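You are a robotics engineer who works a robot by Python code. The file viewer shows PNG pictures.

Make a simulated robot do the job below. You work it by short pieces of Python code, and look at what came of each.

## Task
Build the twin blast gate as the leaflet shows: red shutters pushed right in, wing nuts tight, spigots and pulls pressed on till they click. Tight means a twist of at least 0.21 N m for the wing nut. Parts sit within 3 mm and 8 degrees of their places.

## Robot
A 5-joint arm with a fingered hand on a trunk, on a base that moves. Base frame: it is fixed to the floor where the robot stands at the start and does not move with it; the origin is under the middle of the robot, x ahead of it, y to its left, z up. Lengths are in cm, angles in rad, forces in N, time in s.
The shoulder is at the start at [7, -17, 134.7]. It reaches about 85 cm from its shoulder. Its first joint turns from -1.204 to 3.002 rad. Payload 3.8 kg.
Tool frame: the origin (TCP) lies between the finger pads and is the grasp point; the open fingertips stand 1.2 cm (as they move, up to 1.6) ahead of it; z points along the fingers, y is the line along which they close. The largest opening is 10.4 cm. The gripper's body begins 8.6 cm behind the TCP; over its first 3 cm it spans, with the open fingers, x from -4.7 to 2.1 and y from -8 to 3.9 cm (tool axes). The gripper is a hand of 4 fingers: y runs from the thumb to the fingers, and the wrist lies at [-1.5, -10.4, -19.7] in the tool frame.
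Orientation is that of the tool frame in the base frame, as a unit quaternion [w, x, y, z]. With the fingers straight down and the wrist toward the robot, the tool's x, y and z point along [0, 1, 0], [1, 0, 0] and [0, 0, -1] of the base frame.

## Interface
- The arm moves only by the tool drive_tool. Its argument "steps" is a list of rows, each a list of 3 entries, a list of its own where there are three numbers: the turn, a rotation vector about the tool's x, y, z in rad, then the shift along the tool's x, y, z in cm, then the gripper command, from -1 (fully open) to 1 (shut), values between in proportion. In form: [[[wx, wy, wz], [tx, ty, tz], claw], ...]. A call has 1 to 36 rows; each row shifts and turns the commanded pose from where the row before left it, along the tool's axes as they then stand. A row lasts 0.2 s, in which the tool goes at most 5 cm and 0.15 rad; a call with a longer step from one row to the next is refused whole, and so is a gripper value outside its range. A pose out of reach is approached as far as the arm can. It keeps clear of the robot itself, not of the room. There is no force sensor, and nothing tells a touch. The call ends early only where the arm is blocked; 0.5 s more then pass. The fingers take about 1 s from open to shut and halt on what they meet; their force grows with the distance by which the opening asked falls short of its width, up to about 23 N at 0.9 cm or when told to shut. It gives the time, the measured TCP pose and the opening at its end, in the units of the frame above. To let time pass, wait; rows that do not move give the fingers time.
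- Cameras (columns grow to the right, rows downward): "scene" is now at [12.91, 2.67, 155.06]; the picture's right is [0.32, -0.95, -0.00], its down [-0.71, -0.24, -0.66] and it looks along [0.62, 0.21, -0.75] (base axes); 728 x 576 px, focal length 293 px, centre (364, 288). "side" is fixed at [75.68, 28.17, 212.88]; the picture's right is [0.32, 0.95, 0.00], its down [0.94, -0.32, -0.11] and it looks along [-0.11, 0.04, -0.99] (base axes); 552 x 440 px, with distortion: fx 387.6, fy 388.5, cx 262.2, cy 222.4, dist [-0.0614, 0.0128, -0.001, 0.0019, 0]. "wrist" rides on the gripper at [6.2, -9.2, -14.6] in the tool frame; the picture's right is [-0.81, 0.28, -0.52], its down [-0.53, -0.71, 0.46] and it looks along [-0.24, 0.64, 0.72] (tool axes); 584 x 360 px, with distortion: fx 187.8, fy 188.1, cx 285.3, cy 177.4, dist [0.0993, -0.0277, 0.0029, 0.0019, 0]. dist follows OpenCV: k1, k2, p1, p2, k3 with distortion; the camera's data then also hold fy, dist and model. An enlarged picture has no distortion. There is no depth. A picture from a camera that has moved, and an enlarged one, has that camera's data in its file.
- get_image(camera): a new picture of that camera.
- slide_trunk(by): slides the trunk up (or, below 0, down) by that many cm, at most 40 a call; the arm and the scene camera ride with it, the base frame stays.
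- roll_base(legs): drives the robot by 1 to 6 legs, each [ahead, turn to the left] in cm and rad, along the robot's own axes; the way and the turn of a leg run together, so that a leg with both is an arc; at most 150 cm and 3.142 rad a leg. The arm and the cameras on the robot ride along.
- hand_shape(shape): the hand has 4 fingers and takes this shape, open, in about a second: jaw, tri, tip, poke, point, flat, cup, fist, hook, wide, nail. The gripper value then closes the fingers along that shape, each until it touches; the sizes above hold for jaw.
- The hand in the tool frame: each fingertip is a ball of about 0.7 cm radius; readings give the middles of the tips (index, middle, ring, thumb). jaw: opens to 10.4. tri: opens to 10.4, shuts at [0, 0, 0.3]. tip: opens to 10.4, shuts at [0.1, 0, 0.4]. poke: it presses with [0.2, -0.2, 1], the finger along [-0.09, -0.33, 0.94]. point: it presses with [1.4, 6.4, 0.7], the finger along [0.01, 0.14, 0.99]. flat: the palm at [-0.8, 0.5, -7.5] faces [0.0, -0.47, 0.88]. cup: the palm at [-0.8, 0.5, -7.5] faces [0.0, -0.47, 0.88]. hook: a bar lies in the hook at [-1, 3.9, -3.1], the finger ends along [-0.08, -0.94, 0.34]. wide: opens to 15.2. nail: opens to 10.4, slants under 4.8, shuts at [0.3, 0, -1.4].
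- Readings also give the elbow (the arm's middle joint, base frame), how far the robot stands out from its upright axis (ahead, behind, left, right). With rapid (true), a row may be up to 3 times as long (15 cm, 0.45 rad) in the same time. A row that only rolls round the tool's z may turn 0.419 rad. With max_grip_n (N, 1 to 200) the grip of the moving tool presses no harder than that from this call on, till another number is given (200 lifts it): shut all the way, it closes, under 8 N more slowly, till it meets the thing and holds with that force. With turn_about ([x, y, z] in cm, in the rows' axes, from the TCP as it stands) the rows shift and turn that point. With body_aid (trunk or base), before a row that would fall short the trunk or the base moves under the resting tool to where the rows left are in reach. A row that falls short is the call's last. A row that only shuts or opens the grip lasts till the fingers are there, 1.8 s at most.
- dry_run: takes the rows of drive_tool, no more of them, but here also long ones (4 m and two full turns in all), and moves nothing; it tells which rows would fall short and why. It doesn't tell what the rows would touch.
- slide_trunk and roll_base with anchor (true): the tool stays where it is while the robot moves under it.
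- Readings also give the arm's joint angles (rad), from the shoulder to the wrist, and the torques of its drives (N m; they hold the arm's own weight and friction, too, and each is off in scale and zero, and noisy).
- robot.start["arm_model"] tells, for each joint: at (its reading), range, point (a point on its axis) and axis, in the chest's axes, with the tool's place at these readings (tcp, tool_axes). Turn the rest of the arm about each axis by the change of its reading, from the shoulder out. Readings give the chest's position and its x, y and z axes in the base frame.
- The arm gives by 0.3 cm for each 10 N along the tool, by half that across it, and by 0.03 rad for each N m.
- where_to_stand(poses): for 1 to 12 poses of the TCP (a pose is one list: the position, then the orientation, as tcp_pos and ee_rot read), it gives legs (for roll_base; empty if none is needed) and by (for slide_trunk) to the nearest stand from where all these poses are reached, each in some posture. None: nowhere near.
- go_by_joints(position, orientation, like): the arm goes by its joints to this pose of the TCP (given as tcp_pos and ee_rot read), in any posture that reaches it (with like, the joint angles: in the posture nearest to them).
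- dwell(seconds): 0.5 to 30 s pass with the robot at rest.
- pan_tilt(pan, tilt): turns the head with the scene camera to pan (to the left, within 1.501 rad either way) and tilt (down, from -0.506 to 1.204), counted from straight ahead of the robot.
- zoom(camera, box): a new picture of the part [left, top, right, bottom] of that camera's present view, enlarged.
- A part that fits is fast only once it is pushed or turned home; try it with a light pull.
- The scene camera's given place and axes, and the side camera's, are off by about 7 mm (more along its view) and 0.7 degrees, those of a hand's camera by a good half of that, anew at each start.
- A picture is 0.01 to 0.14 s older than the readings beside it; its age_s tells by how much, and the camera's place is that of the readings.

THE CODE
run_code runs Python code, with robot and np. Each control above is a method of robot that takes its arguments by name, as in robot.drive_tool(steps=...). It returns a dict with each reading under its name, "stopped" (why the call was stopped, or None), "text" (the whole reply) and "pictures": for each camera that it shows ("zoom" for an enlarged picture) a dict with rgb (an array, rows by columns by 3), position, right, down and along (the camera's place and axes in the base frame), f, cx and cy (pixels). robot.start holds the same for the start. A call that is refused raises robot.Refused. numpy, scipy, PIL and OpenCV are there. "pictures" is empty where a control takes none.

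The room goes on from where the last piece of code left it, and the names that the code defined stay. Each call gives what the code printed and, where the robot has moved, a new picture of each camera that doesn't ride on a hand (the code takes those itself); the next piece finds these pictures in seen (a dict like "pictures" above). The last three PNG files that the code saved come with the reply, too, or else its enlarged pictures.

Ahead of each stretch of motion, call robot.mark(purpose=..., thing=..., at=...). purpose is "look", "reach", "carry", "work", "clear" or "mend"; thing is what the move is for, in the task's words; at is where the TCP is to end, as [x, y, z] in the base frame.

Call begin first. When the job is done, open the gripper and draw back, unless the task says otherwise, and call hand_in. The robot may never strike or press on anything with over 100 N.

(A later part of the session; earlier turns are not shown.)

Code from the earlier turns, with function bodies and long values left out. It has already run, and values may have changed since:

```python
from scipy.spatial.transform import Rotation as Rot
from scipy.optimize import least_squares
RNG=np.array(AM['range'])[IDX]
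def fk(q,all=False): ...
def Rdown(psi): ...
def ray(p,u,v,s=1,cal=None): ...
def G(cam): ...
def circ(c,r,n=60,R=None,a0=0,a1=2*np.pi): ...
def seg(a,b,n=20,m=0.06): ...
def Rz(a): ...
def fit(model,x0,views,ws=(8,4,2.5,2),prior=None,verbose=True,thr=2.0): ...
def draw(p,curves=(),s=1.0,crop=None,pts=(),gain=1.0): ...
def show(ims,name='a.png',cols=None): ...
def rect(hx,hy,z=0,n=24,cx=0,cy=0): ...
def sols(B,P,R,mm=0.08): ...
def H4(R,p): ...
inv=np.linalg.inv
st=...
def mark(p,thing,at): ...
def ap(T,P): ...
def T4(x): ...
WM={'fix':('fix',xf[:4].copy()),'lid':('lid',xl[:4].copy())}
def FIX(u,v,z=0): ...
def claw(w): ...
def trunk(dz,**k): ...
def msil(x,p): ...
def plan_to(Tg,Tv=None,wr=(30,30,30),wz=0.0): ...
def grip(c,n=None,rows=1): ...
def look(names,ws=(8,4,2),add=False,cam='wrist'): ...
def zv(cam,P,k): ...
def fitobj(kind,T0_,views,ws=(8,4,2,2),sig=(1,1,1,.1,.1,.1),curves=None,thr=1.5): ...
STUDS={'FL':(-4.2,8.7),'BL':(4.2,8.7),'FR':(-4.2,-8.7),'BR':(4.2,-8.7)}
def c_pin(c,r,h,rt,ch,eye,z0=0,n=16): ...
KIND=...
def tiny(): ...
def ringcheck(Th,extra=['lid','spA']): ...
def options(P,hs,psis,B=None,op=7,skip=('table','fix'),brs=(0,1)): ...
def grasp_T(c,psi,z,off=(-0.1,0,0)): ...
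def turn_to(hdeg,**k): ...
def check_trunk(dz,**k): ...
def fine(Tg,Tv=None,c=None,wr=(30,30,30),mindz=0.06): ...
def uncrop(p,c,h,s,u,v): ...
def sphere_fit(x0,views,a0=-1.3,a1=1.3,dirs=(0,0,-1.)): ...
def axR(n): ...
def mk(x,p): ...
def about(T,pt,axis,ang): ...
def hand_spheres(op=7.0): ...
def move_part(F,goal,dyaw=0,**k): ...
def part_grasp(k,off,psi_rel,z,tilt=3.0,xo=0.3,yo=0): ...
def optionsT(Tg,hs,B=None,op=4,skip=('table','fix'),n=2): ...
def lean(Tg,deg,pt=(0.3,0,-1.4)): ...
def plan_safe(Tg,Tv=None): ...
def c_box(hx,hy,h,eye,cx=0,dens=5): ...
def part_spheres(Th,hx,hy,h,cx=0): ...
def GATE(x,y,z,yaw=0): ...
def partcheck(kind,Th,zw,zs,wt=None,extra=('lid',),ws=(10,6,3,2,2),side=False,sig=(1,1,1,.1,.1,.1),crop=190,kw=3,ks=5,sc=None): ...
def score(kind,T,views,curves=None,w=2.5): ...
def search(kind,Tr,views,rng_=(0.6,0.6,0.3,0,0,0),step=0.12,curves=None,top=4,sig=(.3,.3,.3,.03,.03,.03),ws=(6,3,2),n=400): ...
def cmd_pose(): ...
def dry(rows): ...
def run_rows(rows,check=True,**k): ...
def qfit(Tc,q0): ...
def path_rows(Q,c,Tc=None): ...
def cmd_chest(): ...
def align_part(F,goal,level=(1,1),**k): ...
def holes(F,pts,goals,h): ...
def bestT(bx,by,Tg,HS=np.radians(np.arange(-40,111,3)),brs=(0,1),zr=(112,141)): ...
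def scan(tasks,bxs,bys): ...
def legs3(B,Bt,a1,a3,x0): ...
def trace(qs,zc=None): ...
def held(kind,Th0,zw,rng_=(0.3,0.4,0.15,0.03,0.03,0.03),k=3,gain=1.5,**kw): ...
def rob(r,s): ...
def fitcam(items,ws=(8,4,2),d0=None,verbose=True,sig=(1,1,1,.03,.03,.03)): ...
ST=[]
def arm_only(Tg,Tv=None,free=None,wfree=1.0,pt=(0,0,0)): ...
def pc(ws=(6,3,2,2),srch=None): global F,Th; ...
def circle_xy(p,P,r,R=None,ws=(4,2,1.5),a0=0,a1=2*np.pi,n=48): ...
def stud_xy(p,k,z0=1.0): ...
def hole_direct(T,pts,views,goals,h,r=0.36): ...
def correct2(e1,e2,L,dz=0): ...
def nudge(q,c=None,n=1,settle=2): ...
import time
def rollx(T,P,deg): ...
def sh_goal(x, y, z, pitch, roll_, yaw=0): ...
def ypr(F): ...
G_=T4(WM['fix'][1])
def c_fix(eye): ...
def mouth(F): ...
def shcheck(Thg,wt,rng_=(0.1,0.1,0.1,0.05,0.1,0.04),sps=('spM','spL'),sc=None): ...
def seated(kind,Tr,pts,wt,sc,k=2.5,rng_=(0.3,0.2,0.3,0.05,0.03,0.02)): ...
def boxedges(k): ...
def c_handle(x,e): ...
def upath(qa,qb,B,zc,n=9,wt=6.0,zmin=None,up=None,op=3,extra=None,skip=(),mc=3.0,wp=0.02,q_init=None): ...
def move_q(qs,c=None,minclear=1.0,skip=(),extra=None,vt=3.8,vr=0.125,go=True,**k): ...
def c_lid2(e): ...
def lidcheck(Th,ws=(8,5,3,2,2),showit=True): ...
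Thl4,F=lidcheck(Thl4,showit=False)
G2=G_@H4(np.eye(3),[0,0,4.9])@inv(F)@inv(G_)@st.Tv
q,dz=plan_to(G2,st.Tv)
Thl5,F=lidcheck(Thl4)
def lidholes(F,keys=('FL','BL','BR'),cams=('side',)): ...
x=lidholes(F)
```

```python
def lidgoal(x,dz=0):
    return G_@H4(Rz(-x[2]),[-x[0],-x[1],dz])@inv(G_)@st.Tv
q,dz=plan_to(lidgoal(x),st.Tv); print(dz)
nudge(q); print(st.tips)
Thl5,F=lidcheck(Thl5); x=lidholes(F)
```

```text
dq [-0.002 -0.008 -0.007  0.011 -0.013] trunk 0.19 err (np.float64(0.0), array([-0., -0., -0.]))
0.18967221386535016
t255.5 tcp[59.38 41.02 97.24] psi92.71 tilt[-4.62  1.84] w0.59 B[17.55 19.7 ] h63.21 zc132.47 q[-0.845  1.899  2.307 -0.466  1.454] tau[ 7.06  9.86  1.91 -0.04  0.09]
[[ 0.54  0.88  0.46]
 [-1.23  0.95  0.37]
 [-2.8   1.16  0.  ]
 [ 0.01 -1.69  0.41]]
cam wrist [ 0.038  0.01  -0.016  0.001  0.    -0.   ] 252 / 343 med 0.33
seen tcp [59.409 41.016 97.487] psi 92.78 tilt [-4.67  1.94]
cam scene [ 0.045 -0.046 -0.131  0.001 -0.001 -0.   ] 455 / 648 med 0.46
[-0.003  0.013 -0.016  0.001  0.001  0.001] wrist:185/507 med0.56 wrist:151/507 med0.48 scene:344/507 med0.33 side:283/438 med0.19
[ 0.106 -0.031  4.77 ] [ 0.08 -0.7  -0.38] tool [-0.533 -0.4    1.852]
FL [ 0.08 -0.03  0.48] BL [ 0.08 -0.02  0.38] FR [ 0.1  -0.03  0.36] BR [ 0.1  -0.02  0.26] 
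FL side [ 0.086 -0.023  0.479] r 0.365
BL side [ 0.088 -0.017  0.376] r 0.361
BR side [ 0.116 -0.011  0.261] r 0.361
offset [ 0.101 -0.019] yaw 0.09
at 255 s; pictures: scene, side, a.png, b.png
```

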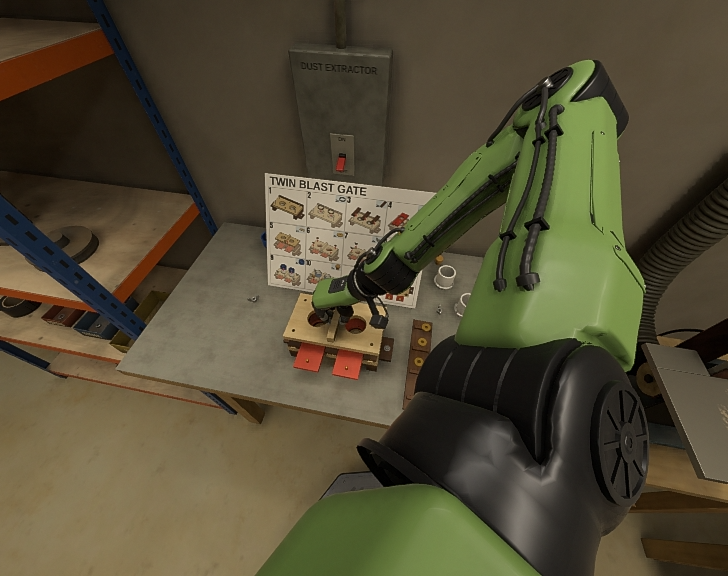

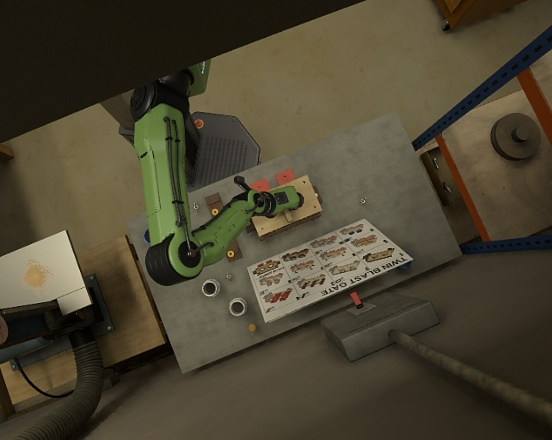

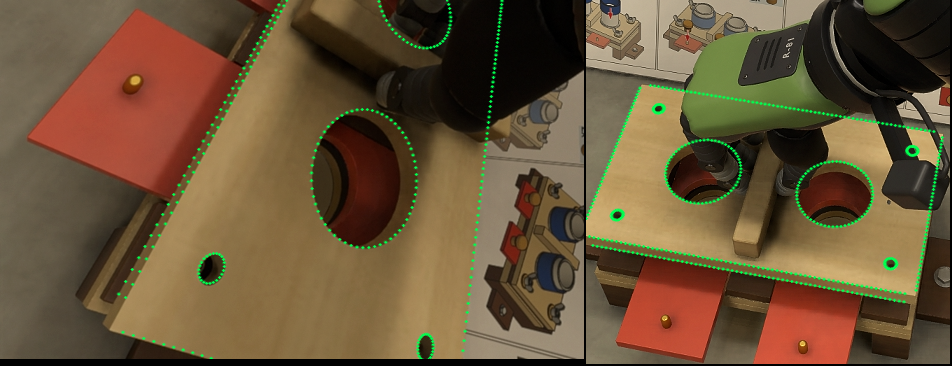

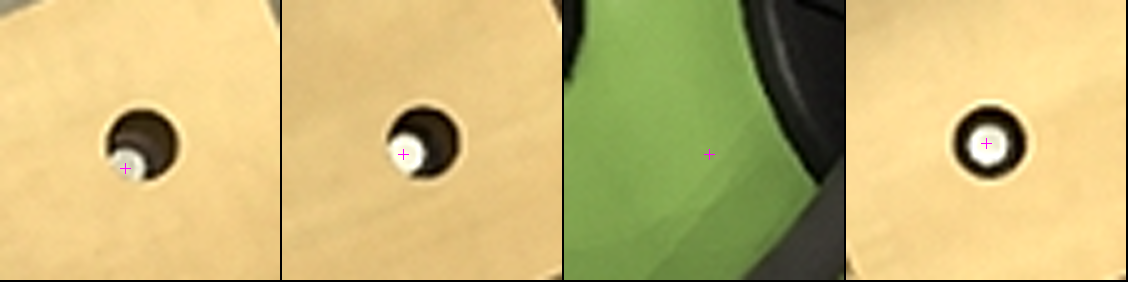

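```python
pt=ap(Thl5,[0,0,-1.1])
for fr in (G_[:3,0],G_[:3,1],G_[:3,0]+G_[:3,1],G_[:3,0]-G_[:3,1]):
    q=arm_only(lidgoal(x,-0.8),free=fr,pt=pt)
tiny()
```

```text
dq [ 0.046 -0.263 -0.014  0.046 -0.23 ] pos err [ 0. -0.  0.] rot err (gate axes) [6.86 0.01 0.  ]
dq [-0.011 -0.003 -0.08   0.152  0.057] pos err [ 0. -0.  0.] rot err (gate axes) [-0.    5.67  0.  ]
dq [ 0.017 -0.124 -0.051  0.108 -0.07 ] pos err [ 0. -0.  0.] rot err (gate axes) [3.47 3.48 0.  ]
dq [-0.054  0.175 -0.09   0.145  0.207] pos err [ 0. -0.  0.] rot err (gate axes) [-5.49  5.49  0.  ]
at 255 s; pictures: t.png
```

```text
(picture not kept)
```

```python
trunk(-0.62); print(st.tips)
Thl6,F=lidcheck(Thl5); x=lidholes(F)
```

```text
t256.1 tcp[59.28 41.06 96.64] psi92.71 tilt[-4.62  1.84] w0.59 B[17.39 19.55] h63.21 zc131.97 q[-0.843  1.895  2.309 -0.469  1.452] tau[6.71 9.59 1.83 0.02 0.08]
[[ 0.54  0.88  0.46]
 [-1.23  0.95  0.37]
 [-2.8   1.16  0.  ]
 [ 0.01 -1.69  0.41]]
cam wrist [-0.062 -0.063 -0.101  0.002 -0.001 -0.003] 260 / 346 med 0.36
seen tcp [59.342 41.028 96.886] psi 92.81 tilt [-4.64  1.96]
cam scene [ 0.033 -0.046 -0.064 -0.    -0.001 -0.001] 456 / 664 med 0.46
[ 0.001 -0.001 -0.037  0.002  0.005 -0.   ] wrist:124/507 med0.93 wrist:147/507 med0.55 scene:369/507 med0.22 side:288/438 med0.24
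[ 0.039 -0.015  4.131] [ 0.1  -0.99 -0.51] tool [-0.53  -0.403  1.889]
FL [ 0.01 -0.01 -0.12] BL [ 0.01  0.   -0.27] FR [ 0.04 -0.01 -0.27] BR [ 0.03  0.   -0.42] 
FL side [ 0.015 -0.001 -0.119] r 0.364
BL side [ 0.008  0.01  -0.265] r 0.354
BR side [-0.05   0.027 -0.419] r 0.294
offset [-0.016  0.015] yaw -0.14
at 256 s; pictures: scene, side, a.png, b.png
```

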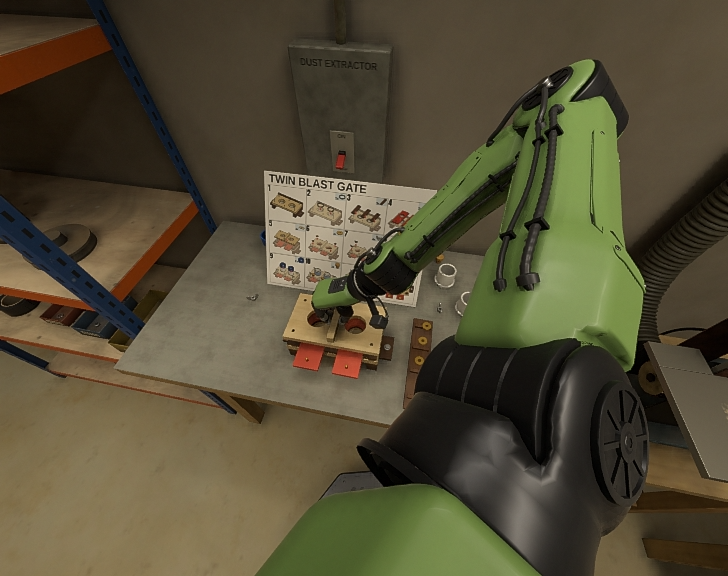

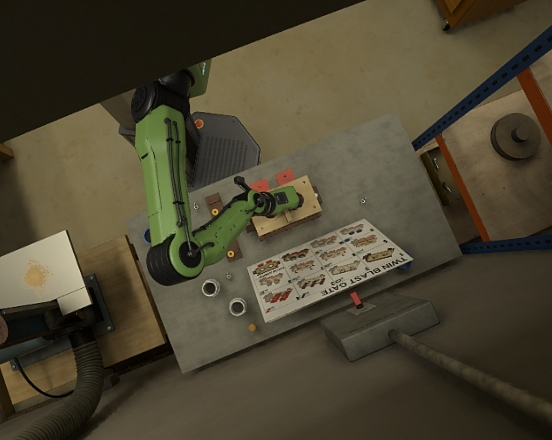

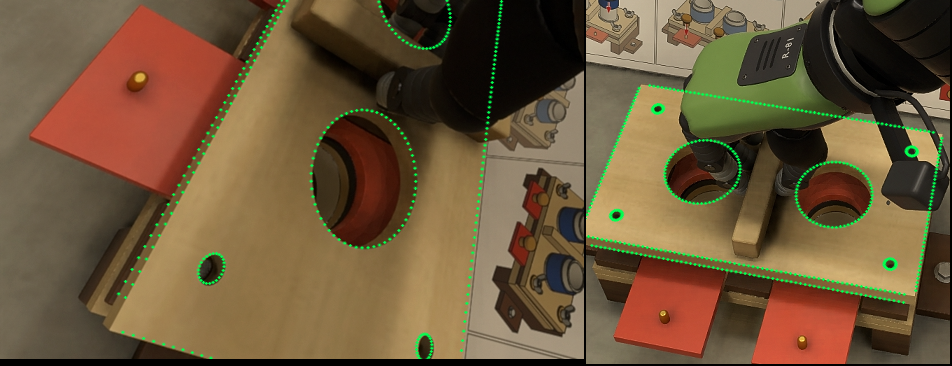

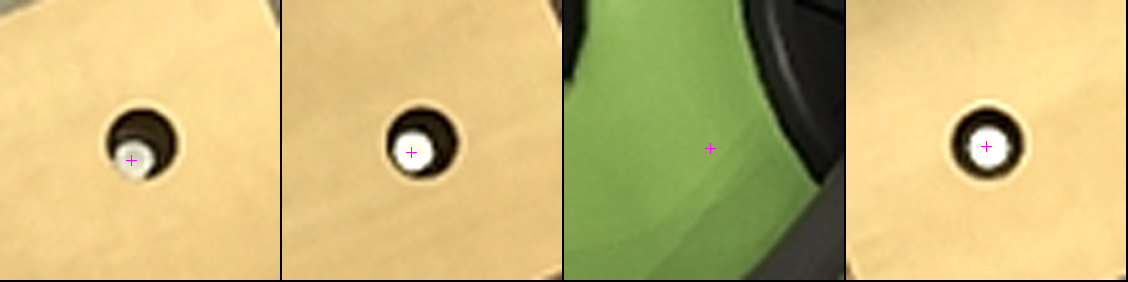

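```python
trunk(-2.15); print(st.tips)
Thl7,F=lidcheck(Thl6)
```

```text
t257.0 tcp[59.41 41.05 94.64] psi92.71 tilt[-4.62  1.84] w0.6 B[17.52 19.58] h63.20 zc129.7 q[-0.841  1.901  2.307 -0.468  1.456] tau[5.32 9.11 0.98 0.13 0.07]
[[ 0.54  0.88  0.46]
 [-1.23  0.95  0.37]
 [-2.8   1.16  0.  ]
 [-0.04 -1.69  0.39]]
cam wrist [-0.058 -0.096 -0.131  0.005 -0.003 -0.004] 276 / 346 med 0.46
seen tcp [59.299 41.125 94.803] psi 93.04 tilt [-4.69  1.98]
cam scene [ 0.124 -0.028 -0.022 -0.    -0.002  0.   ] 545 / 793 med 0.47
[ 0.069 -0.058  0.082 -0.009 -0.026 -0.003] wrist:168/507 med0.54 wrist:121/507 med0.97 scene:345/507 med0.42 side:281/438 med0.31
[0.077 0.03  2.129] [ 0.14  0.56 -0.  ] tool [-0.608 -0.457  1.813]
FL [ 0.07  0.02 -2.31] BL [ 0.07  0.04 -2.23] FR [ 0.11  0.02 -2.31] BR [ 0.11  0.04 -2.23]
at 257 s; pictures: scene, side, a.png, b.png
```

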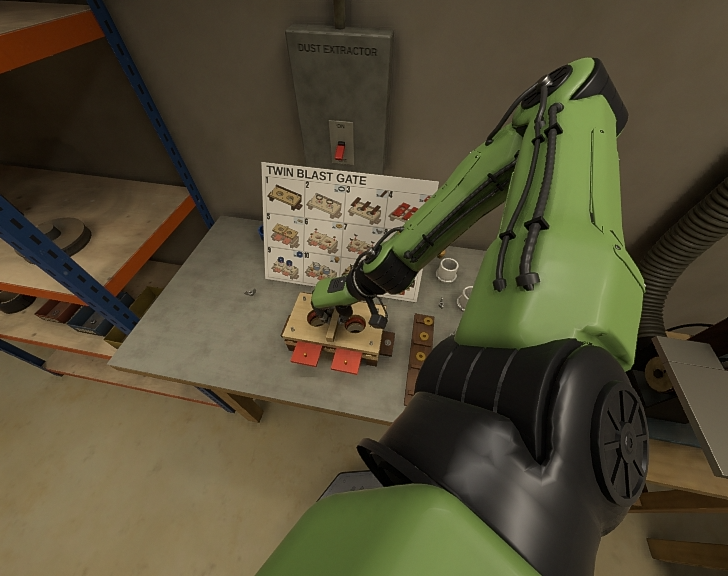

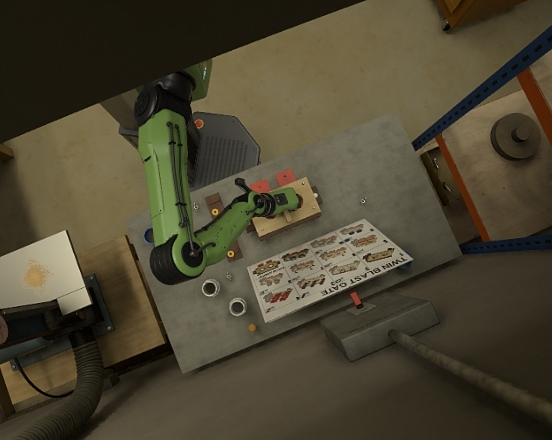

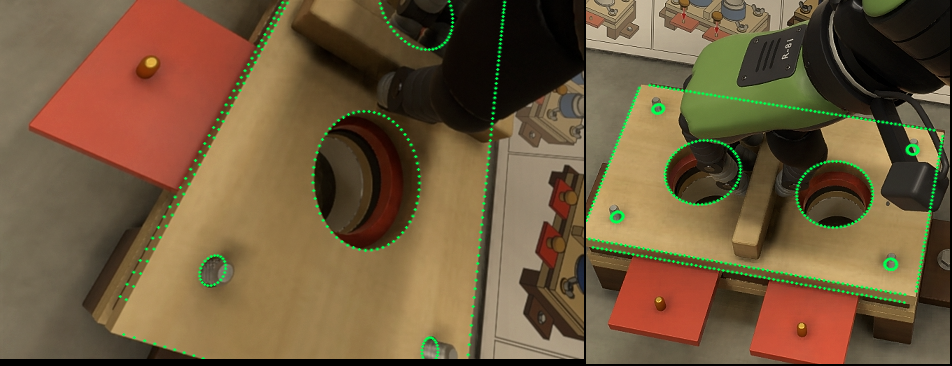

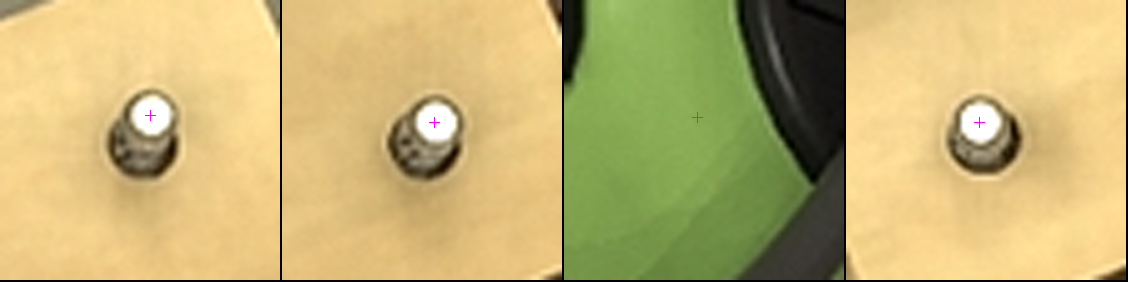

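```python
trunk(-0.15)
mark('clear','lid',st.T[:3,3]+[0,0,7])
grip(claw(4.0),rows=2)
trunk(7)
Thl8,F=lidcheck(inv(st.T)@G_@H4(np.eye(3),[0.03,0,1.9]),showit=False)
v1=zv('side',FIX(6,0,1),6); v2=zv('scene',FIX(-6,0,1),6); v3=zv('wrist',FIX(-3,-10.5,1),4); v4=zv('wrist',FIX(5,-10.5,1),4)
show([draw(v1,gain=1.6,s=1.3),draw(v2,gain=1.3),draw(v3,gain=1.5),draw(v4,gain=1.5)],cols=2)
```

```text
t257.6 tcp[59.35 41.1  94.49] psi92.71 tilt[-4.74  1.84] w0.6 B[17.31 19.57] h63.21 zc129.55 q[-0.841  1.906  2.307 -0.469  1.461] tau[4.37 9.4  1.59 0.24 0.1 ]
t259.2 tcp[59.44 41.01 94.29] psi92.59 tilt[-4.62  1.73] w3.97 B[17.44 19.54] h63.21 zc129.52 q[-0.843  1.901  2.307 -0.466  1.456] tau[6.18 9.09 1.61 0.07 0.07]
tips [[0.67, 2.7, 0.43], [-1.16, 2.73, 0.38], [-2.8, 2.77, 0.08], [0.02, -2.79, 0.33]]
t260.6 tcp[ 59.41  41.01 101.24] psi92.59 tilt[-4.62  1.73] w3.97 B[17.49 19.61] h63.21 zc136.47 q[-0.843  1.899  2.306 -0.464  1.454] tau[6.51 9.67 1.44 0.03 0.07]
cam wrist [-0.027 -0.018 -0.087  0.004  0.    -0.002] 344 / 503 med 0.4
seen tcp [ 59.352  41.035 101.498] psi 92.94 tilt [-4.7   1.97]
cam scene [ 0.13   0.02  -0.118  0.001 -0.002  0.   ] 549 / 804 med 0.44
[ 0.049 -0.043  0.01   0.002 -0.004 -0.001] wrist:283/438 med0.30 wrist:247/438 med0.36 scene:412/507 med0.33 side:192/438 med0.80
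[0.038 0.024 2.169] [ 0.31  0.34 -0.35] tool [ 0.024 -0.598  8.438]
FL [-0.    0.01 -2.2 ] BL [-0.    0.05 -2.15] FR [ 0.09  0.01 -2.31] BR [ 0.09  0.05 -2.26]
at 261 s; pictures: scene, side, a.png
```

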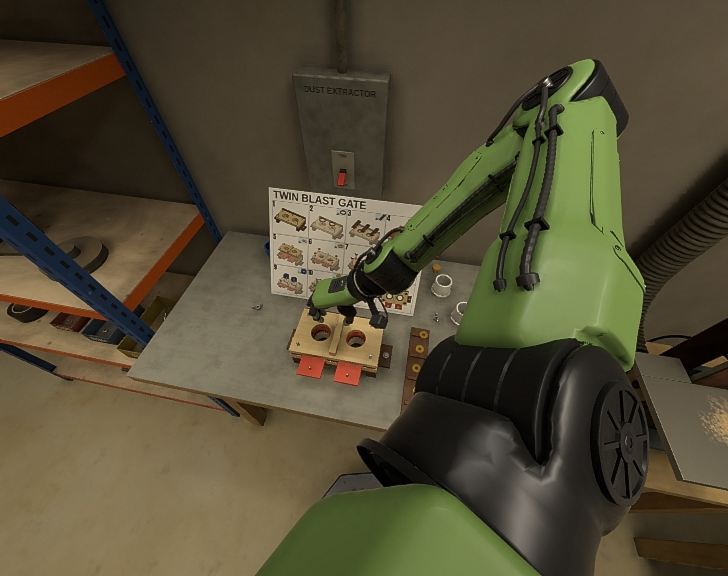

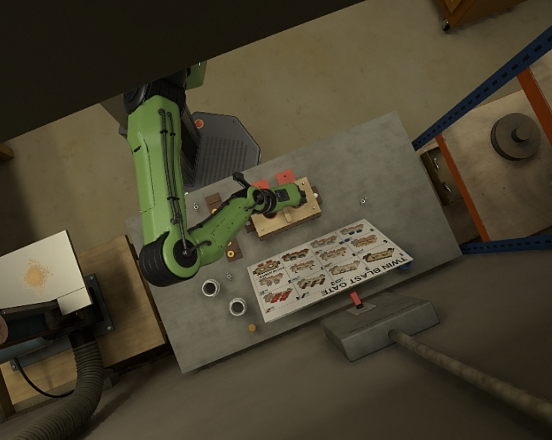

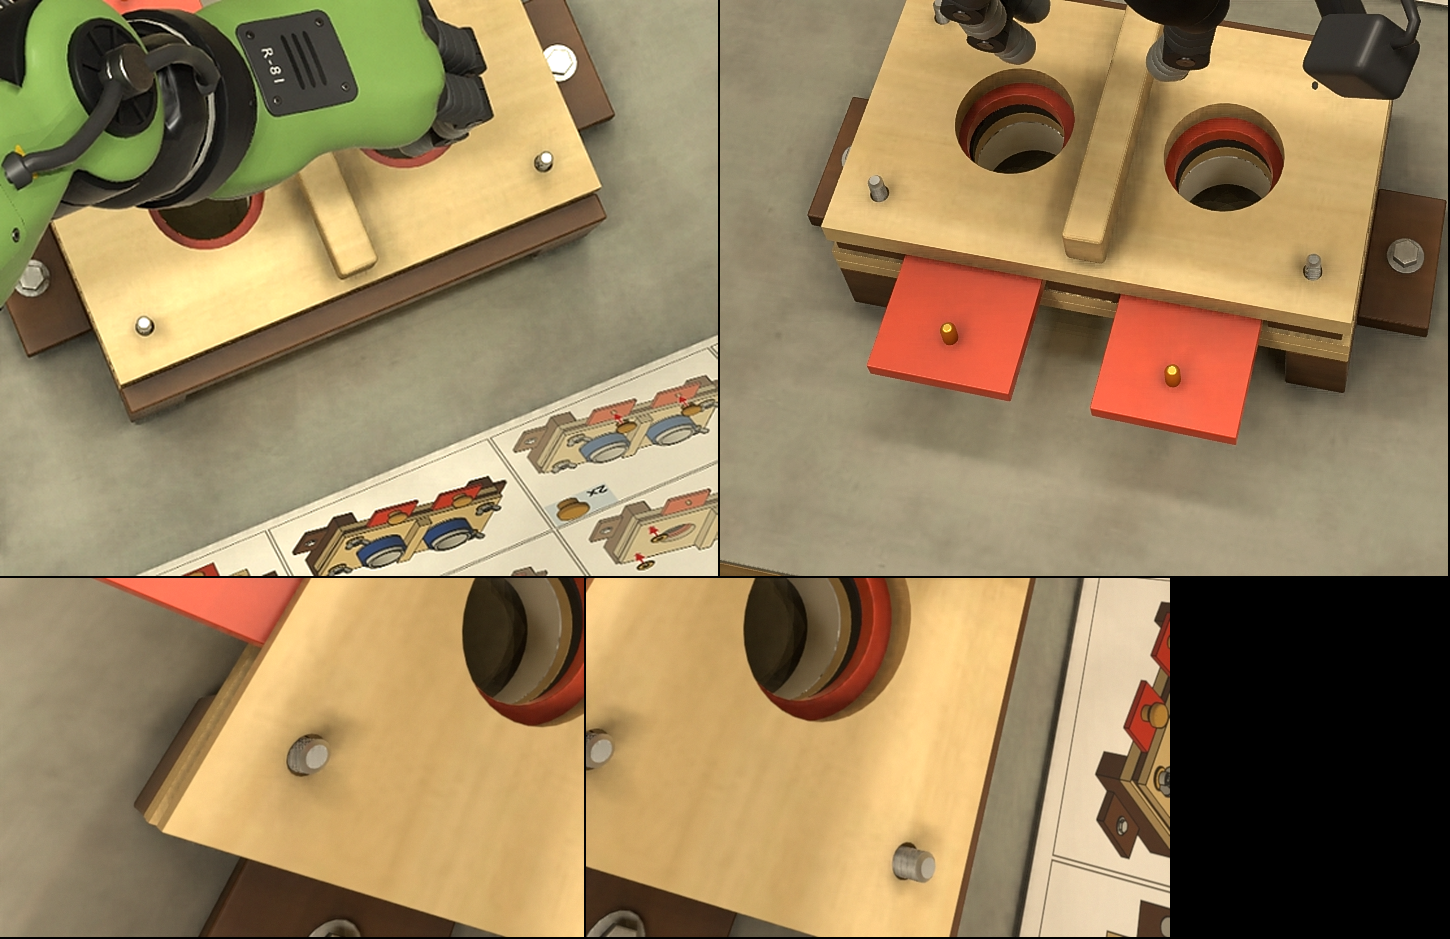

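```python
import matplotlib
print('mpl ok')
```

```text
Traceback (most recent call last):
  File "code154", line 1, in <module>
    import matplotlib
ModuleNotFoundError: No module named 'matplotlib'
at 261 s; pictures: none, as the robot has not moved
```

```python
def zpsi(x,y,psis=np.arange(-100,131,10)):
    out=[]
    for ps in psis:
        s=sols((0,0,0),[x,y,93.0],Rdown(np.radians(ps)),mm=0.04)
        out.append('/'.join(f"{zc:.1f}{'AB'[br]}" for zc,q,br in s) or '-')
    print((x,y),' '.join(f'{p}:{o}' for p,o in zip(psis,out) if o!='-'))
for x in (35,45,55):
    for y in (-45,-38,-30,-22,-15.4,-8,0): zpsi(x,y)
```

```text
(35, -45) -100:139.8A -90:140.8A -80:142.3A -70:144.1A -30:136.6B 20:138.0B 50:135.6B 60:134.6B 70:133.8B
(35, -38) -70:133.9A -60:137.1A -50:140.5A -20:133.8B 40:136.1B 50:135.5B 60:134.9B 70:134.2B 80:133.7B
(35, -30) -40:131.3A -30:138.0A -10:128.9B 0:129.9B 10:131.2B 20:132.2B 30:132.7B 40:132.9B 50:132.8B 60:132.4B 70:132.0B 80:131.5B 90:131.1B 100:131.0B 110:131.3B
(35, -22) 40:125.8B 50:126.2B 60:126.1B 70:125.7B 80:124.9B 90:123.9B 100:122.8B 110:121.7B
(35, -15.4) 
(35, -8) 
(35, 0) 
(45, -45) -80:132.0A -70:137.6A -60:142.9A -20:133.1B -10:131.9B 0:131.2B 10:130.6B 20:129.8B 30:128.7B 40:127.4B 50:125.7B 60:123.9B 70:122.0B 80:120.3B 90:119.2B 100:118.9B
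(45, -38) -60:129.9A -50:137.5A -10:130.7B 0:129.7B 10:129.3B 20:128.8B 30:128.2B 40:127.3B 50:126.1B 60:124.6B 70:123.0B 80:121.5B 90:120.3B 100:119.8B 110:120.5B 120:122.6B
(45, -30) -40:125.0A -30:137.9A -10:129.5B 0:126.7B 10:125.6B 20:125.1B 30:124.6B 40:123.9B 50:122.8B 60:121.4B 70:119.5B 80:117.2B 90:114.5B 100:111.4B 110:109.2B
(45, -22) 20:117.9B 30:116.6B 40:115.0B 50:112.5B
(45, -15.4) 
(45, -8) 20:124.9A
(45, 0) 
(55, -45) -60:130.0A -50:141.8A -10:126.6B 0:123.5B 10:120.7B 20:117.7B 30:113.9B 40:107.7B
(55, -38) -50:122.4A -40:139.3A -10:127.8B 0:123.8B 10:120.7B 20:117.9B 30:114.5B 40:109.6B
(55, -30) -30:129.7A 10:118.4B 20:114.3B 30:109.5B
(55, -22) 
(55, -15.4) 
(55, -8) 
(55, 0) 30:133.4A
at 261 s; pictures: none, as the robot has not moved
```

```python
src='''
def q_yaw(p,psi,q0,Rt=None,pt=(0.3,0,-0.8),wt=1.0):
    """chest frame: tool point pt at p, yaw psi exact, tilt least; Rt: tool rotation at psi=0"""
    Rg=Rz(psi)@(Rdown(0) if Rt is None else Rt); pt=np.array(pt,float)
    def f(q):
        T=fk(q); e=Rot.from_matrix(T[:3,:3]@Rg.T).as_rotvec(); return np.r_[(ap(T,pt)-p)*10,e[:2]*wt,e[2]*30]
    s=least_squares(f,np.clip(q0,RNG[:,0]+0.021,RNG[:,1]-0.021),bounds=(RNG[:,0]+0.02,RNG[:,1]-0.02),xtol=1e-9); T=fk(s.x)
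    e=Rot.from_matrix(T[:3,:3]@Rg.T).as_rotvec(); return s.x,np.degrees(Rg[:,:2].T@np.r_[e[:2],0]),np.linalg.norm(ap(T,pt)-p),np.degrees(e[2])
def sweep(p,psis,q0,**k):
    out=[];q=np.array(q0,float)
    for ps in psis:
        q,t,ep,ey=q_yaw(p,np.radians(ps),q,**k); out.append((ps,q.copy(),t,ep,ey))
    return out
'''
exec(src); open('lib24.py','w').write(src)
t0=time.time()
for x,y in ((33,-30),(35,-30),(37,-30),(33,-34),(35,-34),(37,-34),(33,-38),(35,-38),(38,-38),(35,-43),(38,-43),(31,-42)):
    s=[o for ps in (50,40,60,30) for o in sols((0,0,0),[x,y,93.0],Rdown(np.radians(ps)),mm=0.0)]
    if not s: print(x,y,'none'); continue
    zc,q0,br=s[0]; p=np.array([x,y,93.8-zc+0.7])
    a=sweep(p,np.arange(50,171,15),q0); b=sweep(p,np.arange(35,-101,-15),q0); r=b[::-1]+a
    print((x,y),round(p[2],1),' '.join(f"{ps}:{np.linalg.norm(t):.0f}"+('!' if ep>0.05 or abs(ey)>1 else '') for ps,q,t,ep,ey in r),'j4max',round(max(o[1][2] for o in r),2))
print(time.time()-t0)
```

```text
(33, -30) -39.7 -100:122! -85:100 -70:77 -55:65 -40:58 -25:51 -10:43 5:34 20:25 35:15 50:7 65:1 80:3 95:3 110:6 125:19 140:35 155:51 170:62 j4max 1.99
(35, -30) -38.3 -100:123! -85:109 -70:81 -55:66 -40:59 -25:52 -10:43 5:34 20:24 35:15 50:6 65:0 80:3 95:4 110:3 125:10 140:25 155:41 170:54 j4max 1.99
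(37, -30) -36.7 -100:125! -85:117! -70:86 -55:69 -40:60 -25:52 -10:43 5:33 20:23 35:14 50:5 65:1 80:4 95:5 110:4 125:3 140:16 155:32 170:47 j4max 1.99
(33, -34) -41.4 -100:117! -85:99 -70:72 -55:60 -40:54 -25:47 -10:39 5:30 20:21 35:12 50:5 65:1 80:3 95:6 110:17 125:31 140:45 155:57 170:65 j4max 1.88
(35, -34) -40.0 -100:119! -85:109! -70:76 -55:62 -40:55 -25:48 -10:39 5:30 20:21 35:12 50:4 65:1 80:4 95:4 110:10 125:23 140:37 155:50 170:60 j4max 1.87
(37, -34) -38.5 -100:120! -85:112! -70:81 -55:64 -40:56 -25:48 -10:39 5:30 20:20 35:11 50:4 65:2 80:4 95:5 110:5 125:16 140:30 155:43 170:54 j4max 1.86
(33, -38) -42.4 -100:114! -85:102! -70:69 -55:58 -40:51 -25:44 -10:36 5:28 20:19 35:11 50:3 65:2 80:4 95:12 110:24 125:37 140:49 155:59 170:66 j4max 1.75
(35, -38) -41.0 -100:115! -85:107! -70:73 -55:59 -40:52 -25:45 -10:37 5:28 20:19 35:10 50:3 65:2 80:4 95:8 110:18 125:30 140:43 155:54 170:62 j4max 1.75
(38, -38) -38.7 -100:117! -85:110! -70:82 -55:61 -40:53 -25:46 -10:37 5:28 20:18 35:10 50:2 65:2 80:5 95:5 110:10 125:21 140:34 155:46 170:56 j4max 1.74
(35, -43) -41.3 -100:113! -85:104! -70:72 -55:56 -40:50 -25:43 -10:35 5:26 20:17 35:9 50:2 65:3 80:5 95:12 110:23 125:35 140:47 155:56 170:63 j4max 1.58
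(38, -43) -38.9 -100:115! -85:106! -70:82 -55:59 -40:51 -25:43 -10:35 5:26 20:17 35:9 50:2 65:3 80:5 95:8 110:17 125:28 140:40 155:50 170:59 j4max 1.57
(31, -42) -43.3 -100:112! -85:102! -70:68 -55:58 -40:52 -25:45 -10:38 5:30 20:21 35:13 50:6 65:1 80:7 95:18 110:31 125:44 140:55 155:64 170:70 j4max 1.6
7.915494680404663
at 261 s; pictures: none, as the robot has not moved
```

```python
src='''
def q_yaw(p,psi,q0,Rt=None,pt=(0.3,0,-0.8),W=(1,1,20)):
    """chest frame: tool point pt at p exactly; turn errors about chest x,y,z weighted by W; Gauss-Newton"""
    Rg=Rz(psi)@(Rdown(0) if Rt is None else Rt); pt=np.array(pt,float); q=np.array(q0,float); Wv=np.r_[30,30,30,W]; lo,hi=RNG[:,0]+0.02,RNG[:,1]-0.02
    def f(q):
        T=fk(q); return np.r_[ap(T,pt)-p,Rot.from_matrix(T[:3,:3]@Rg.T).as_rotvec()]
    for it in range(40):
        r=f(q); J=np.array([(f(q+1e-5*np.eye(5)[i])-r)/1e-5 for i in range(5)]).T; A=J*Wv[:,None]; b=-r*Wv
        d=np.linalg.lstsq(A,b,rcond=None)[0]; fix=((q<=lo+1e-9)&(d<0))|((q>=hi-1e-9)&(d>0))
        if fix.any(): d=np.zeros(5); d[~fix]=np.linalg.lstsq(A[:,~fix],b,rcond=None)[0]
        d*=min(1,0.12/max(abs(d).max(),1e-12)); q=np.clip(q+d,lo,hi)
        if abs(d).max()<1e-5: break
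    e=f(q); return q,np.degrees(Rg[:,:2].T@np.r_[e[3:5],0]),np.linalg.norm(e[:3]),np.degrees(e[5])
def sweep(p,psis,q0,**k):
    out=[];q=np.array(q0,float)
    for ps in psis:
        q,t,ep,ey=q_yaw(p,np.radians(ps),q,**k); out.append((ps,q.copy(),t,ep,ey))
    return out
'''
exec(src); open('lib24.py','w').write(src)
t0=time.time()
for x,y in ((33,-30),(35,-30),(37,-30),(33,-34),(35,-34),(37,-34),(33,-38),(35,-38),(38,-38),(35,-43),(38,-43)):
    s=[o for ps in (60,50,70,80,40) for o in sols((0,0,0),[x,y,93.0],Rdown(np.radians(ps)),mm=0.0)]
    if not s: print(x,y,'none'); continue
    zc,q0,br=s[0]; p=np.array([x,y,93.8-zc])
    a=sweep(p,np.arange(50,171,15),q0); b=sweep(p,np.arange(35,-101,-15),q0); r=b[::-1]+a
    print((x,y),round(p[2],1),' '.join(f"{ps}:{np.linalg.norm(t):.0f}"+('!' if ep>0.05 or abs(ey)>1 else '') for ps,q,t,ep,ey in r),'j4max',round(max(o[1][2] for o in r),2))
print(time.time()-t0)
```

```text
(33, -30) -40.1 -100:122! -85:94 -70:73 -55:62 -40:56! -25:48! -10:39! 5:30! 20:20! 35:12 50:3 65:3 80:5 95:5 110:8 125:20 140:36 155:51 170:62 j4max 2.04
(35, -30) -38.6 -100:119! -85:102 -70:77 -55:64 -40:57 -25:49! -10:40! 5:30! 20:21 35:12 50:3 65:3 80:5 95:6 110:4 125:11 140:26 155:41 170:54 j4max 2.02
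(37, -30) -37.0 -100:123! -85:107! -70:83 -55:67 -40:58 -25:50 -10:41! 5:31! 20:21 35:12 50:3 65:3 80:6 95:6 110:5 125:4 140:17 155:32 170:47 j4max 2.01
(33, -34) -41.7 -100:121! -85:95 -70:70 -55:59 -40:52! -25:45! -10:37! 5:28! 20:20 35:11 50:3 65:2 80:5 95:8 110:18 125:31 140:45 155:57 170:65 j4max 1.9
(35, -34) -40.2 -100:117! -85:103! -70:74 -55:61 -40:54 -25:46! -10:37! 5:29 20:19 35:11 50:3 65:2 80:5 95:5 110:11 125:23 140:37 155:50 170:60 j4max 1.89
(37, -34) -38.6 -100:124! -85:108! -70:79 -55:63 -40:55 -25:47 -10:38! 5:29 20:20 35:10 50:3 65:2 80:5 95:5 110:6 125:16 140:30 155:43 170:54 j4max 1.87
(33, -38) -42.5 -100:113! -85:97! -70:68 -55:57 -40:51! -25:43! -10:36! 5:27 20:19 35:10 50:3 65:2 80:5 95:12 110:24 125:37 140:49 155:59 170:66 j4max 1.76
(35, -38) -41.1 -100:117! -85:101! -70:73 -55:58 -40:52 -25:45 -10:36 5:28 20:19 35:10 50:3 65:2 80:5 95:8 110:18 125:30 140:43 155:54 170:62 j4max 1.75
(38, -38) -38.6 -100:116! -85:113! -70:82 -55:62 -40:54 -25:46 -10:37 5:28 20:19 35:10 50:3 65:2 80:5 95:5 110:10 125:21 140:34 155:46 170:56 j4max 1.73
(35, -43) -41.1 -100:112! -85:108! -70:73 -55:57 -40:51 -25:43 -10:35 5:27 20:18 35:10 50:3 65:2 80:4 95:12 110:23 125:35 140:46 155:56 170:63 j4max 1.58
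(38, -43) -38.6 -100:120! -85:103! -70:84 -55:60 -40:52 -25:44 -10:36 5:27 20:18 35:10 50:3 65:2 80:5 95:7 110:16 125:27 140:39 155:50 170:59 j4max 1.56
5.980217695236206
at 261 s; pictures: none, as the robot has not moved
```

```python
for ps in range(-10,121,10):
    for zc,q,br in sols((0,0,0),[35,-30,93.0],Rdown(np.radians(ps)),mm=0.0):
        T=fk(q); print(ps,round(zc,2),q.round(2),T[:3,3].round(2),round(np.degrees(np.arctan2(T[1,1],T[0,1])),1),np.degrees(T[2,:2]).round(2))
zc,q0,br=sols((0,0,0),[35,-30,93.0],Rdown(np.radians(60)),mm=0.0)[0]
for o in sweep(np.array([35,-30,93-zc]),np.arange(60,0,-10),q0,pt=(0,0,0)): print(o[0],o[1].round(2),o[2].round(1),round(o[3],3),round(o[4],1))
```

```text
-10 128.88 [-0.98  1.97  2.46 -1.    2.12] [ 35.   -30.01 -35.87] -10.0 [-0.02  0.01]
0 129.89 [-0.93  1.82  2.4  -0.83  1.82] [ 35.   -30.02 -36.88] -0.0 [-0.04  0.  ]
10 131.18 [-0.91  1.75  2.33 -0.65  1.61] [ 35.   -30.04 -38.17] 9.9 [-0.07 -0.01]
20 132.15 [-0.92  1.74  2.26 -0.48  1.46] [ 35.   -30.04 -39.15] 19.9 [-0.06 -0.02]
30 132.71 [-0.93  1.77  2.19 -0.31  1.34] [ 35.01 -30.04 -39.7 ] 29.9 [-0.04 -0.03]
40 132.88 [-0.94  1.81  2.13 -0.14  1.24] [ 35.01 -30.02 -39.87] 40.0 [-0.02 -0.02]
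50 132.76 [-0.96  1.87  2.07  0.01  1.15] [ 35.01 -30.01 -39.76] 50.0 [-0.01 -0.02]
60 132.43 [-0.97  1.94  2.01  0.15  1.06] [ 35.01 -30.01 -39.43] 60.0 [-0.   -0.02]
70 131.98 [-0.99  2.01  1.96  0.28  0.97] [ 35.01 -30.   -38.98] 70.0 [-0.   -0.02]
80 131.51 [-1.01  2.09  1.92  0.4   0.88] [ 35.01 -30.   -38.51] 80.0 [ 0.   -0.02]
90 131.14 [-1.03  2.17  1.87  0.51  0.78] [ 35.01 -30.   -38.14] 90.0 [ 0.01 -0.02]
100 131.02 [-1.07  2.25  1.83  0.61  0.67] [ 35.01 -30.   -38.02] 100.0 [ 0.01 -0.02]
110 131.31 [-1.11  2.33  1.78  0.68  0.56] [ 35.01 -30.   -38.31] 110.0 [ 0.01 -0.01]
60 [-0.97  1.94  2.01  0.15  1.06] [ 0. -0.] 0.0 -0.0
50 [-0.95  1.87  2.02  0.12  1.19] [-1.5  3.8] 0.0 0.0
40 [-0.94  1.83  2.01  0.1   1.35] [-1.6  9.2] 0.0 0.0
30 [-0.94  1.8   2.01  0.09  1.53] [-0.1 15.2] 0.0 0.0
20 [-0.96  1.85  2.    0.05  1.76] [ 5.  20.3] 0.128 -0.0
10 [-0.97  1.84  1.99  0.06  1.96] [ 9.  25.8] 0.143 -0.0
at 261 s; pictures: none, as the robot has not moved
```

```python
v1=zv('scene',[63,20,87],6); v2=zv('side',[60,18,87],6); v3=zv('side',[66,67,87],6); v4=zv('scene',[66,67,87],6)
show([draw(v1,gain=1.5),draw(v2,gain=1.6,s=1.3),draw(v3,gain=1.6,crop=([66,67,87],70),s=4),draw(v4,gain=1.6,crop=([66,67,87],70),s=4)],cols=2)
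```

```text
at 261 s; pictures: a.png
```

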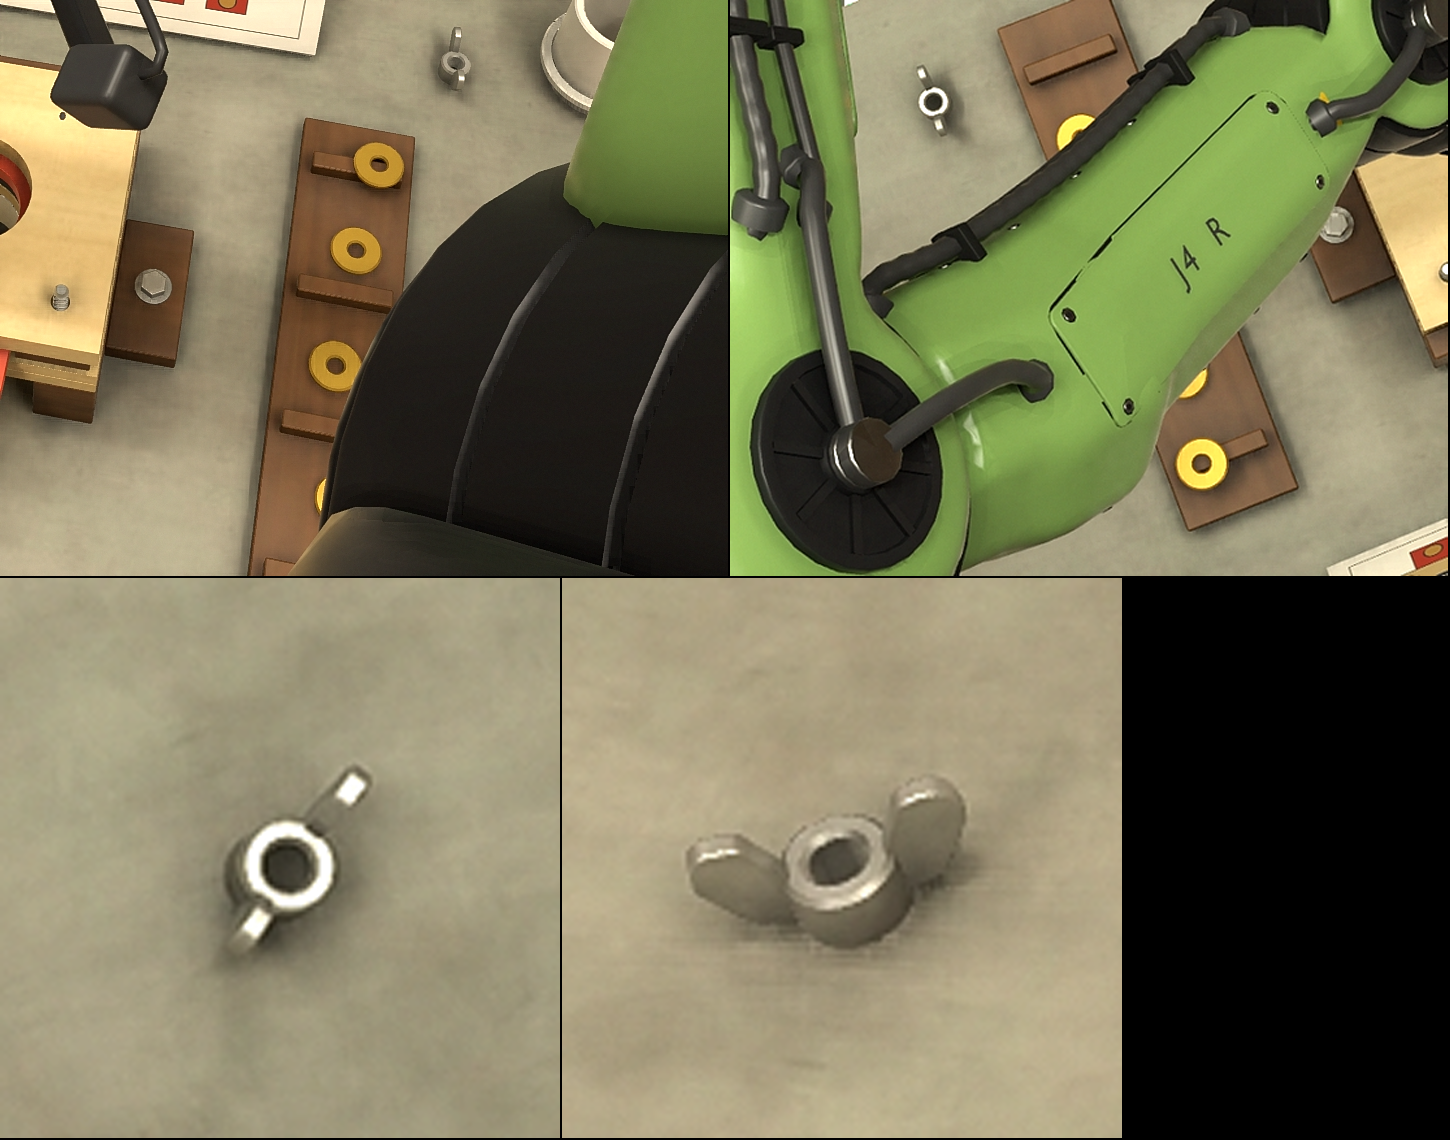

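```python
for i,(it,d) in enumerate(ST): print(i,it[0][0]['cam'],[ks for p,ks in it])
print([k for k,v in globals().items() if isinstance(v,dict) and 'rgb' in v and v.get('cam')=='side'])
```

```text
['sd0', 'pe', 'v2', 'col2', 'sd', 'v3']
at 261 s; pictures: none, as the robot has not moved
```

```python
def c_fix(eye):
    C=[]
    for c in STUDS.values(): C+=c_pin(c,0.295,3.3,0.22,0.08,eye,z0=2.5,nl=8)
    return C
KIND['fix']=c_fix
def c_lid3(e):
    C=rect(6,10.5,n=50)
    for s in (1,-1): C.append(circ([0,s*4.35,0],2.425,70))
    return C
KIND['lid']=c_lid3
KIND['shf']=lambda e:c_box(2.1,2.79,0.7,e,cx=-8.4)
def c_shf(e):
    a=[[-6.3,-2.79,0],[-10.5,-2.79,0],[-10.5,2.79,0],[-6.3,2.79,0]]; return [seg(a[i],a[i+1],30,0.04) for i in range(3)]
KIND['shf']=c_shf
# nominal camera places (readings only)
st.sc=G('scene'); st.wr=G('wrist')
Tl=GATE(0.04,0.02,2.1)
for cams in (('side','scene'),('side','wrist'),('side','scene','wrist')):
    vs=[]
    if 'side' in cams: vs.append(zv('side',FIX(0,0,2),6))
    if 'scene' in cams: vs.append(zv('scene',FIX(0,0,2),5))
    if 'wrist' in cams: vs+=[zv('wrist',FIX(-2,-6,2),2.2),zv('wrist',FIX(-2,5,2),2.2)]
    T,C=fitobj('lid',Tl,vs,ws=(5,3,2,2)); F=inv(G_)@T; print(cams,F[:3,3],ypr(F))
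v=zv('side',FIX(0,0,2),6); show([draw(v,[ap(T,c) for c in c_lid3(0)],s=1.6,gain=1.2)])
```

```text
[ 0.014  0.007 -0.032 -0.     0.001  0.001] side:195/340 med0.12 scene:281/340 med0.08
('side', 'scene') [0.054 0.027 2.068] [ 0.05 -0.06  0.  ]
[ 0.042 -0.019  0.106 -0.003  0.003  0.002] side:197/340 med0.32 wrist:236/340 med0.19 wrist:217/340 med0.18
('side', 'wrist') [0.082 0.001 2.206] [ 0.12 -0.14  0.2 ]
[ 0.036 -0.017  0.063 -0.001 -0.006  0.002] side:200/340 med0.31 scene:172/340 med0.92 wrist:236/340 med0.18 wrist:215/340 med0.30
('side', 'scene', 'wrist') [0.076 0.003 2.163] [0.14 0.35 0.06]
at 261 s; pictures: a.png
```

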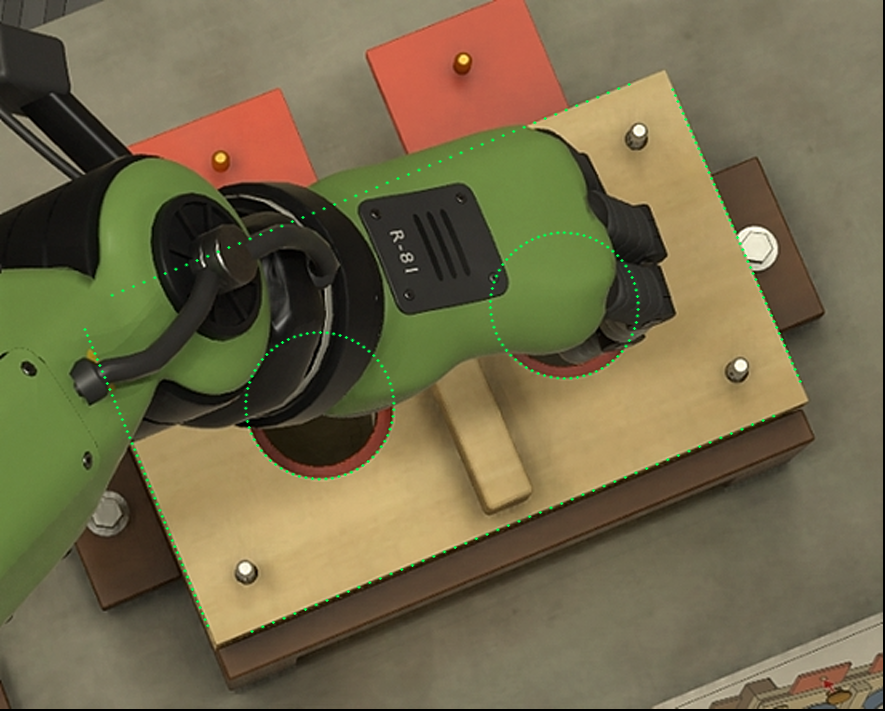

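```python
Tl=GATE(0.055,0.02,2.09,0.001); WM['lid']=('lid',np.r_[Tl[:3,3],WM['fix'][1][3]+0.001])
look([('lid',FIX(0,0,2),5),('fix',FIX(0,0,2),5),'spig1'],cam='scene')
for k in ('shL','shR'):
    T0_=T4(WM[k][1]); T0_[2,3]=FIX(0,0,0.82)[2]
    T,C=fitobj('shf',T0_,[zv('scene',ap(T0_,[-8,0,0]),6),zv('side',ap(T0_,[-8,0,0]),6)],ws=(4,2,2),sig=(1,1,1,.001,.001,.02)); F=inv(G_)@T; print(k,F[:3,3],ypr(F)); WM[k]=('shf',np.r_[T[:3,3],np.arctan2(T[1,0],T[0,0])])
ims=[]
for k,P,cams in (('w4',[68.7,20.1,87.75],('scene','side')),('w3',[64.5,20.6,86.95],('scene','side')),('w2',[59.1,20.7,86.95],('scene',)),('w1',[53.7,19.6,86.95],('side',))):
    vs=[zv(c,P,6) for c in cams]; T,C=search('wash',H4(np.eye(3),P),vs,(0.4,0.4,0.2 if len(vs)>1 else 0,0,0,0),sig=(1,1,1 if len(vs)>1 else 0.001,.0005,.0005,.0005)); print(k,T[:3,3]); WM[k]=('wash',np.r_[T[:3,3],0])
    ims+=[draw(v,c,gain=1.3,crop=(T[:3,3],40),s=3) for v,c in zip(vs,C)]
show(ims)
```

```text
cam scene [-0.029 -0.01  -0.048  0.     0.001 -0.   ] 431 / 471 med 0.12
[ 0.07   0.017  0.016 -0.002  0.001 -0.002] scene:90/90 med0.10 side:86/90 med0.21
shL [-0.073  4.45   0.836] [-0.5  -0.06  0.11]
[ 0.005 -0.015  0.005 -0.001  0.    -0.004] scene:90/90 med0.13 side:62/90 med0.17
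shR [-0.061 -4.327  0.825] [-0.86 -0.02  0.04]
scores [83, 83, 83, 83]
[ 0.    -0.    -0.001 -0.    -0.    -0.   ] scene:28/60 med0.46 side:60/60 med0.10
w4 [68.619 20.211 87.824]
scores [54, 54, 54, 54]
[-0. -0.  0. -0.  0.  0.] scene:39/60 med0.27 side:18/60 med0.12
w3 [64.682 20.544 87.005]
scores [37, 37, 37, 37]
[ 0.002 -0.002  0.    -0.    -0.    -0.   ] scene:41/60 med0.25
w2 [59.314 20.65  86.95 ]
scores [29, 29, 29, 28]
[ 0.    -0.001 -0.     0.    -0.    -0.   ] side:32/60 med0.21
w1 [53.846 19.579 86.95 ]
at 261 s; pictures: a.png
```

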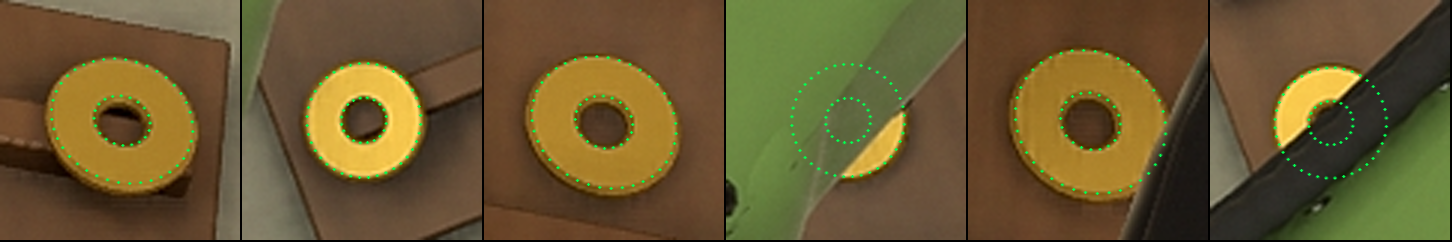

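```python
v1=zv('scene',[63,20,87],6); v2=zv('side',[60,18,87],6)
# rough corners from the side view at an assumed height
cs=[(1000,28),(1110,-4),(1190,530),(1297,487)]
for u,v in cs:
    o,d=ray(v2,(u-730)/1.3,v/1.3); print((o+d*(86.78-o[2])/d[2]).round(2))
for u,v in [(1025,72),(1112,42),(1262,437)]:
    o,d=ray(v2,(u-730)/1.3,v/1.3); print('rib',(o+d*(87.58-o[2])/d[2]).round(2))
for u,v in [(315,158),(300,282),(392,297),(283,415)]:
    o,d=ray(v1,u,v); print('rib',(o+d*(87.58-o[2])/d[2]).round(2))
tiny()
```

```text
[48.13 17.73 86.78]
[48.31 22.62 86.78]
[71.05 18.81 86.78]
[70.77 23.63 86.78]
rib [50.45 18.23 87.58]
rib [50.4  22.13 87.58]
rib [68.36 22.93 87.58]
rib [68.31 22.98 87.58]
rib [62.28 22.71 87.58]
rib [62.59 18.86 87.58]
rib [56.4  22.47 87.58]
at 261 s; pictures: t.png
```

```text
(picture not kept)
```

```python
def mrack(x,p): return [ap(T4([x[0],x[1],x[2],x[3]]),c) for c in rect(x[4],x[5],n=60)]
x=fit(mrack,[59.55,20.7,86.78,0.046,11.4,2.42],[v1,v2],ws=(5,3,2,1.5)); RK=x.copy()
KIND['rack']=lambda e:rect(RK[4],RK[5],n=60); WM['rack']=('rack',x[:4].copy())
show([draw(v,mrack(x,v),gain=1.5) for v in (v1,v2)])
TR=T4(WM['rack'][1]); print(ap(inv(TR),[[50.45,18.23,87.58],[56.4,22.47,87.58],[62.28,22.71,87.58],[68.33,22.95,87.58]]))
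```

```text
[59.438 20.64  86.752  0.049 11.467  2.529] scene:137/240 med0.06 side:146/240 med0.06
[[-9.096 -1.965  0.828]
 [-2.944  1.977  0.828]
 [ 2.941  1.928  0.828]
 [ 8.995  1.87   0.828]]
at 261 s; pictures: a.png
```

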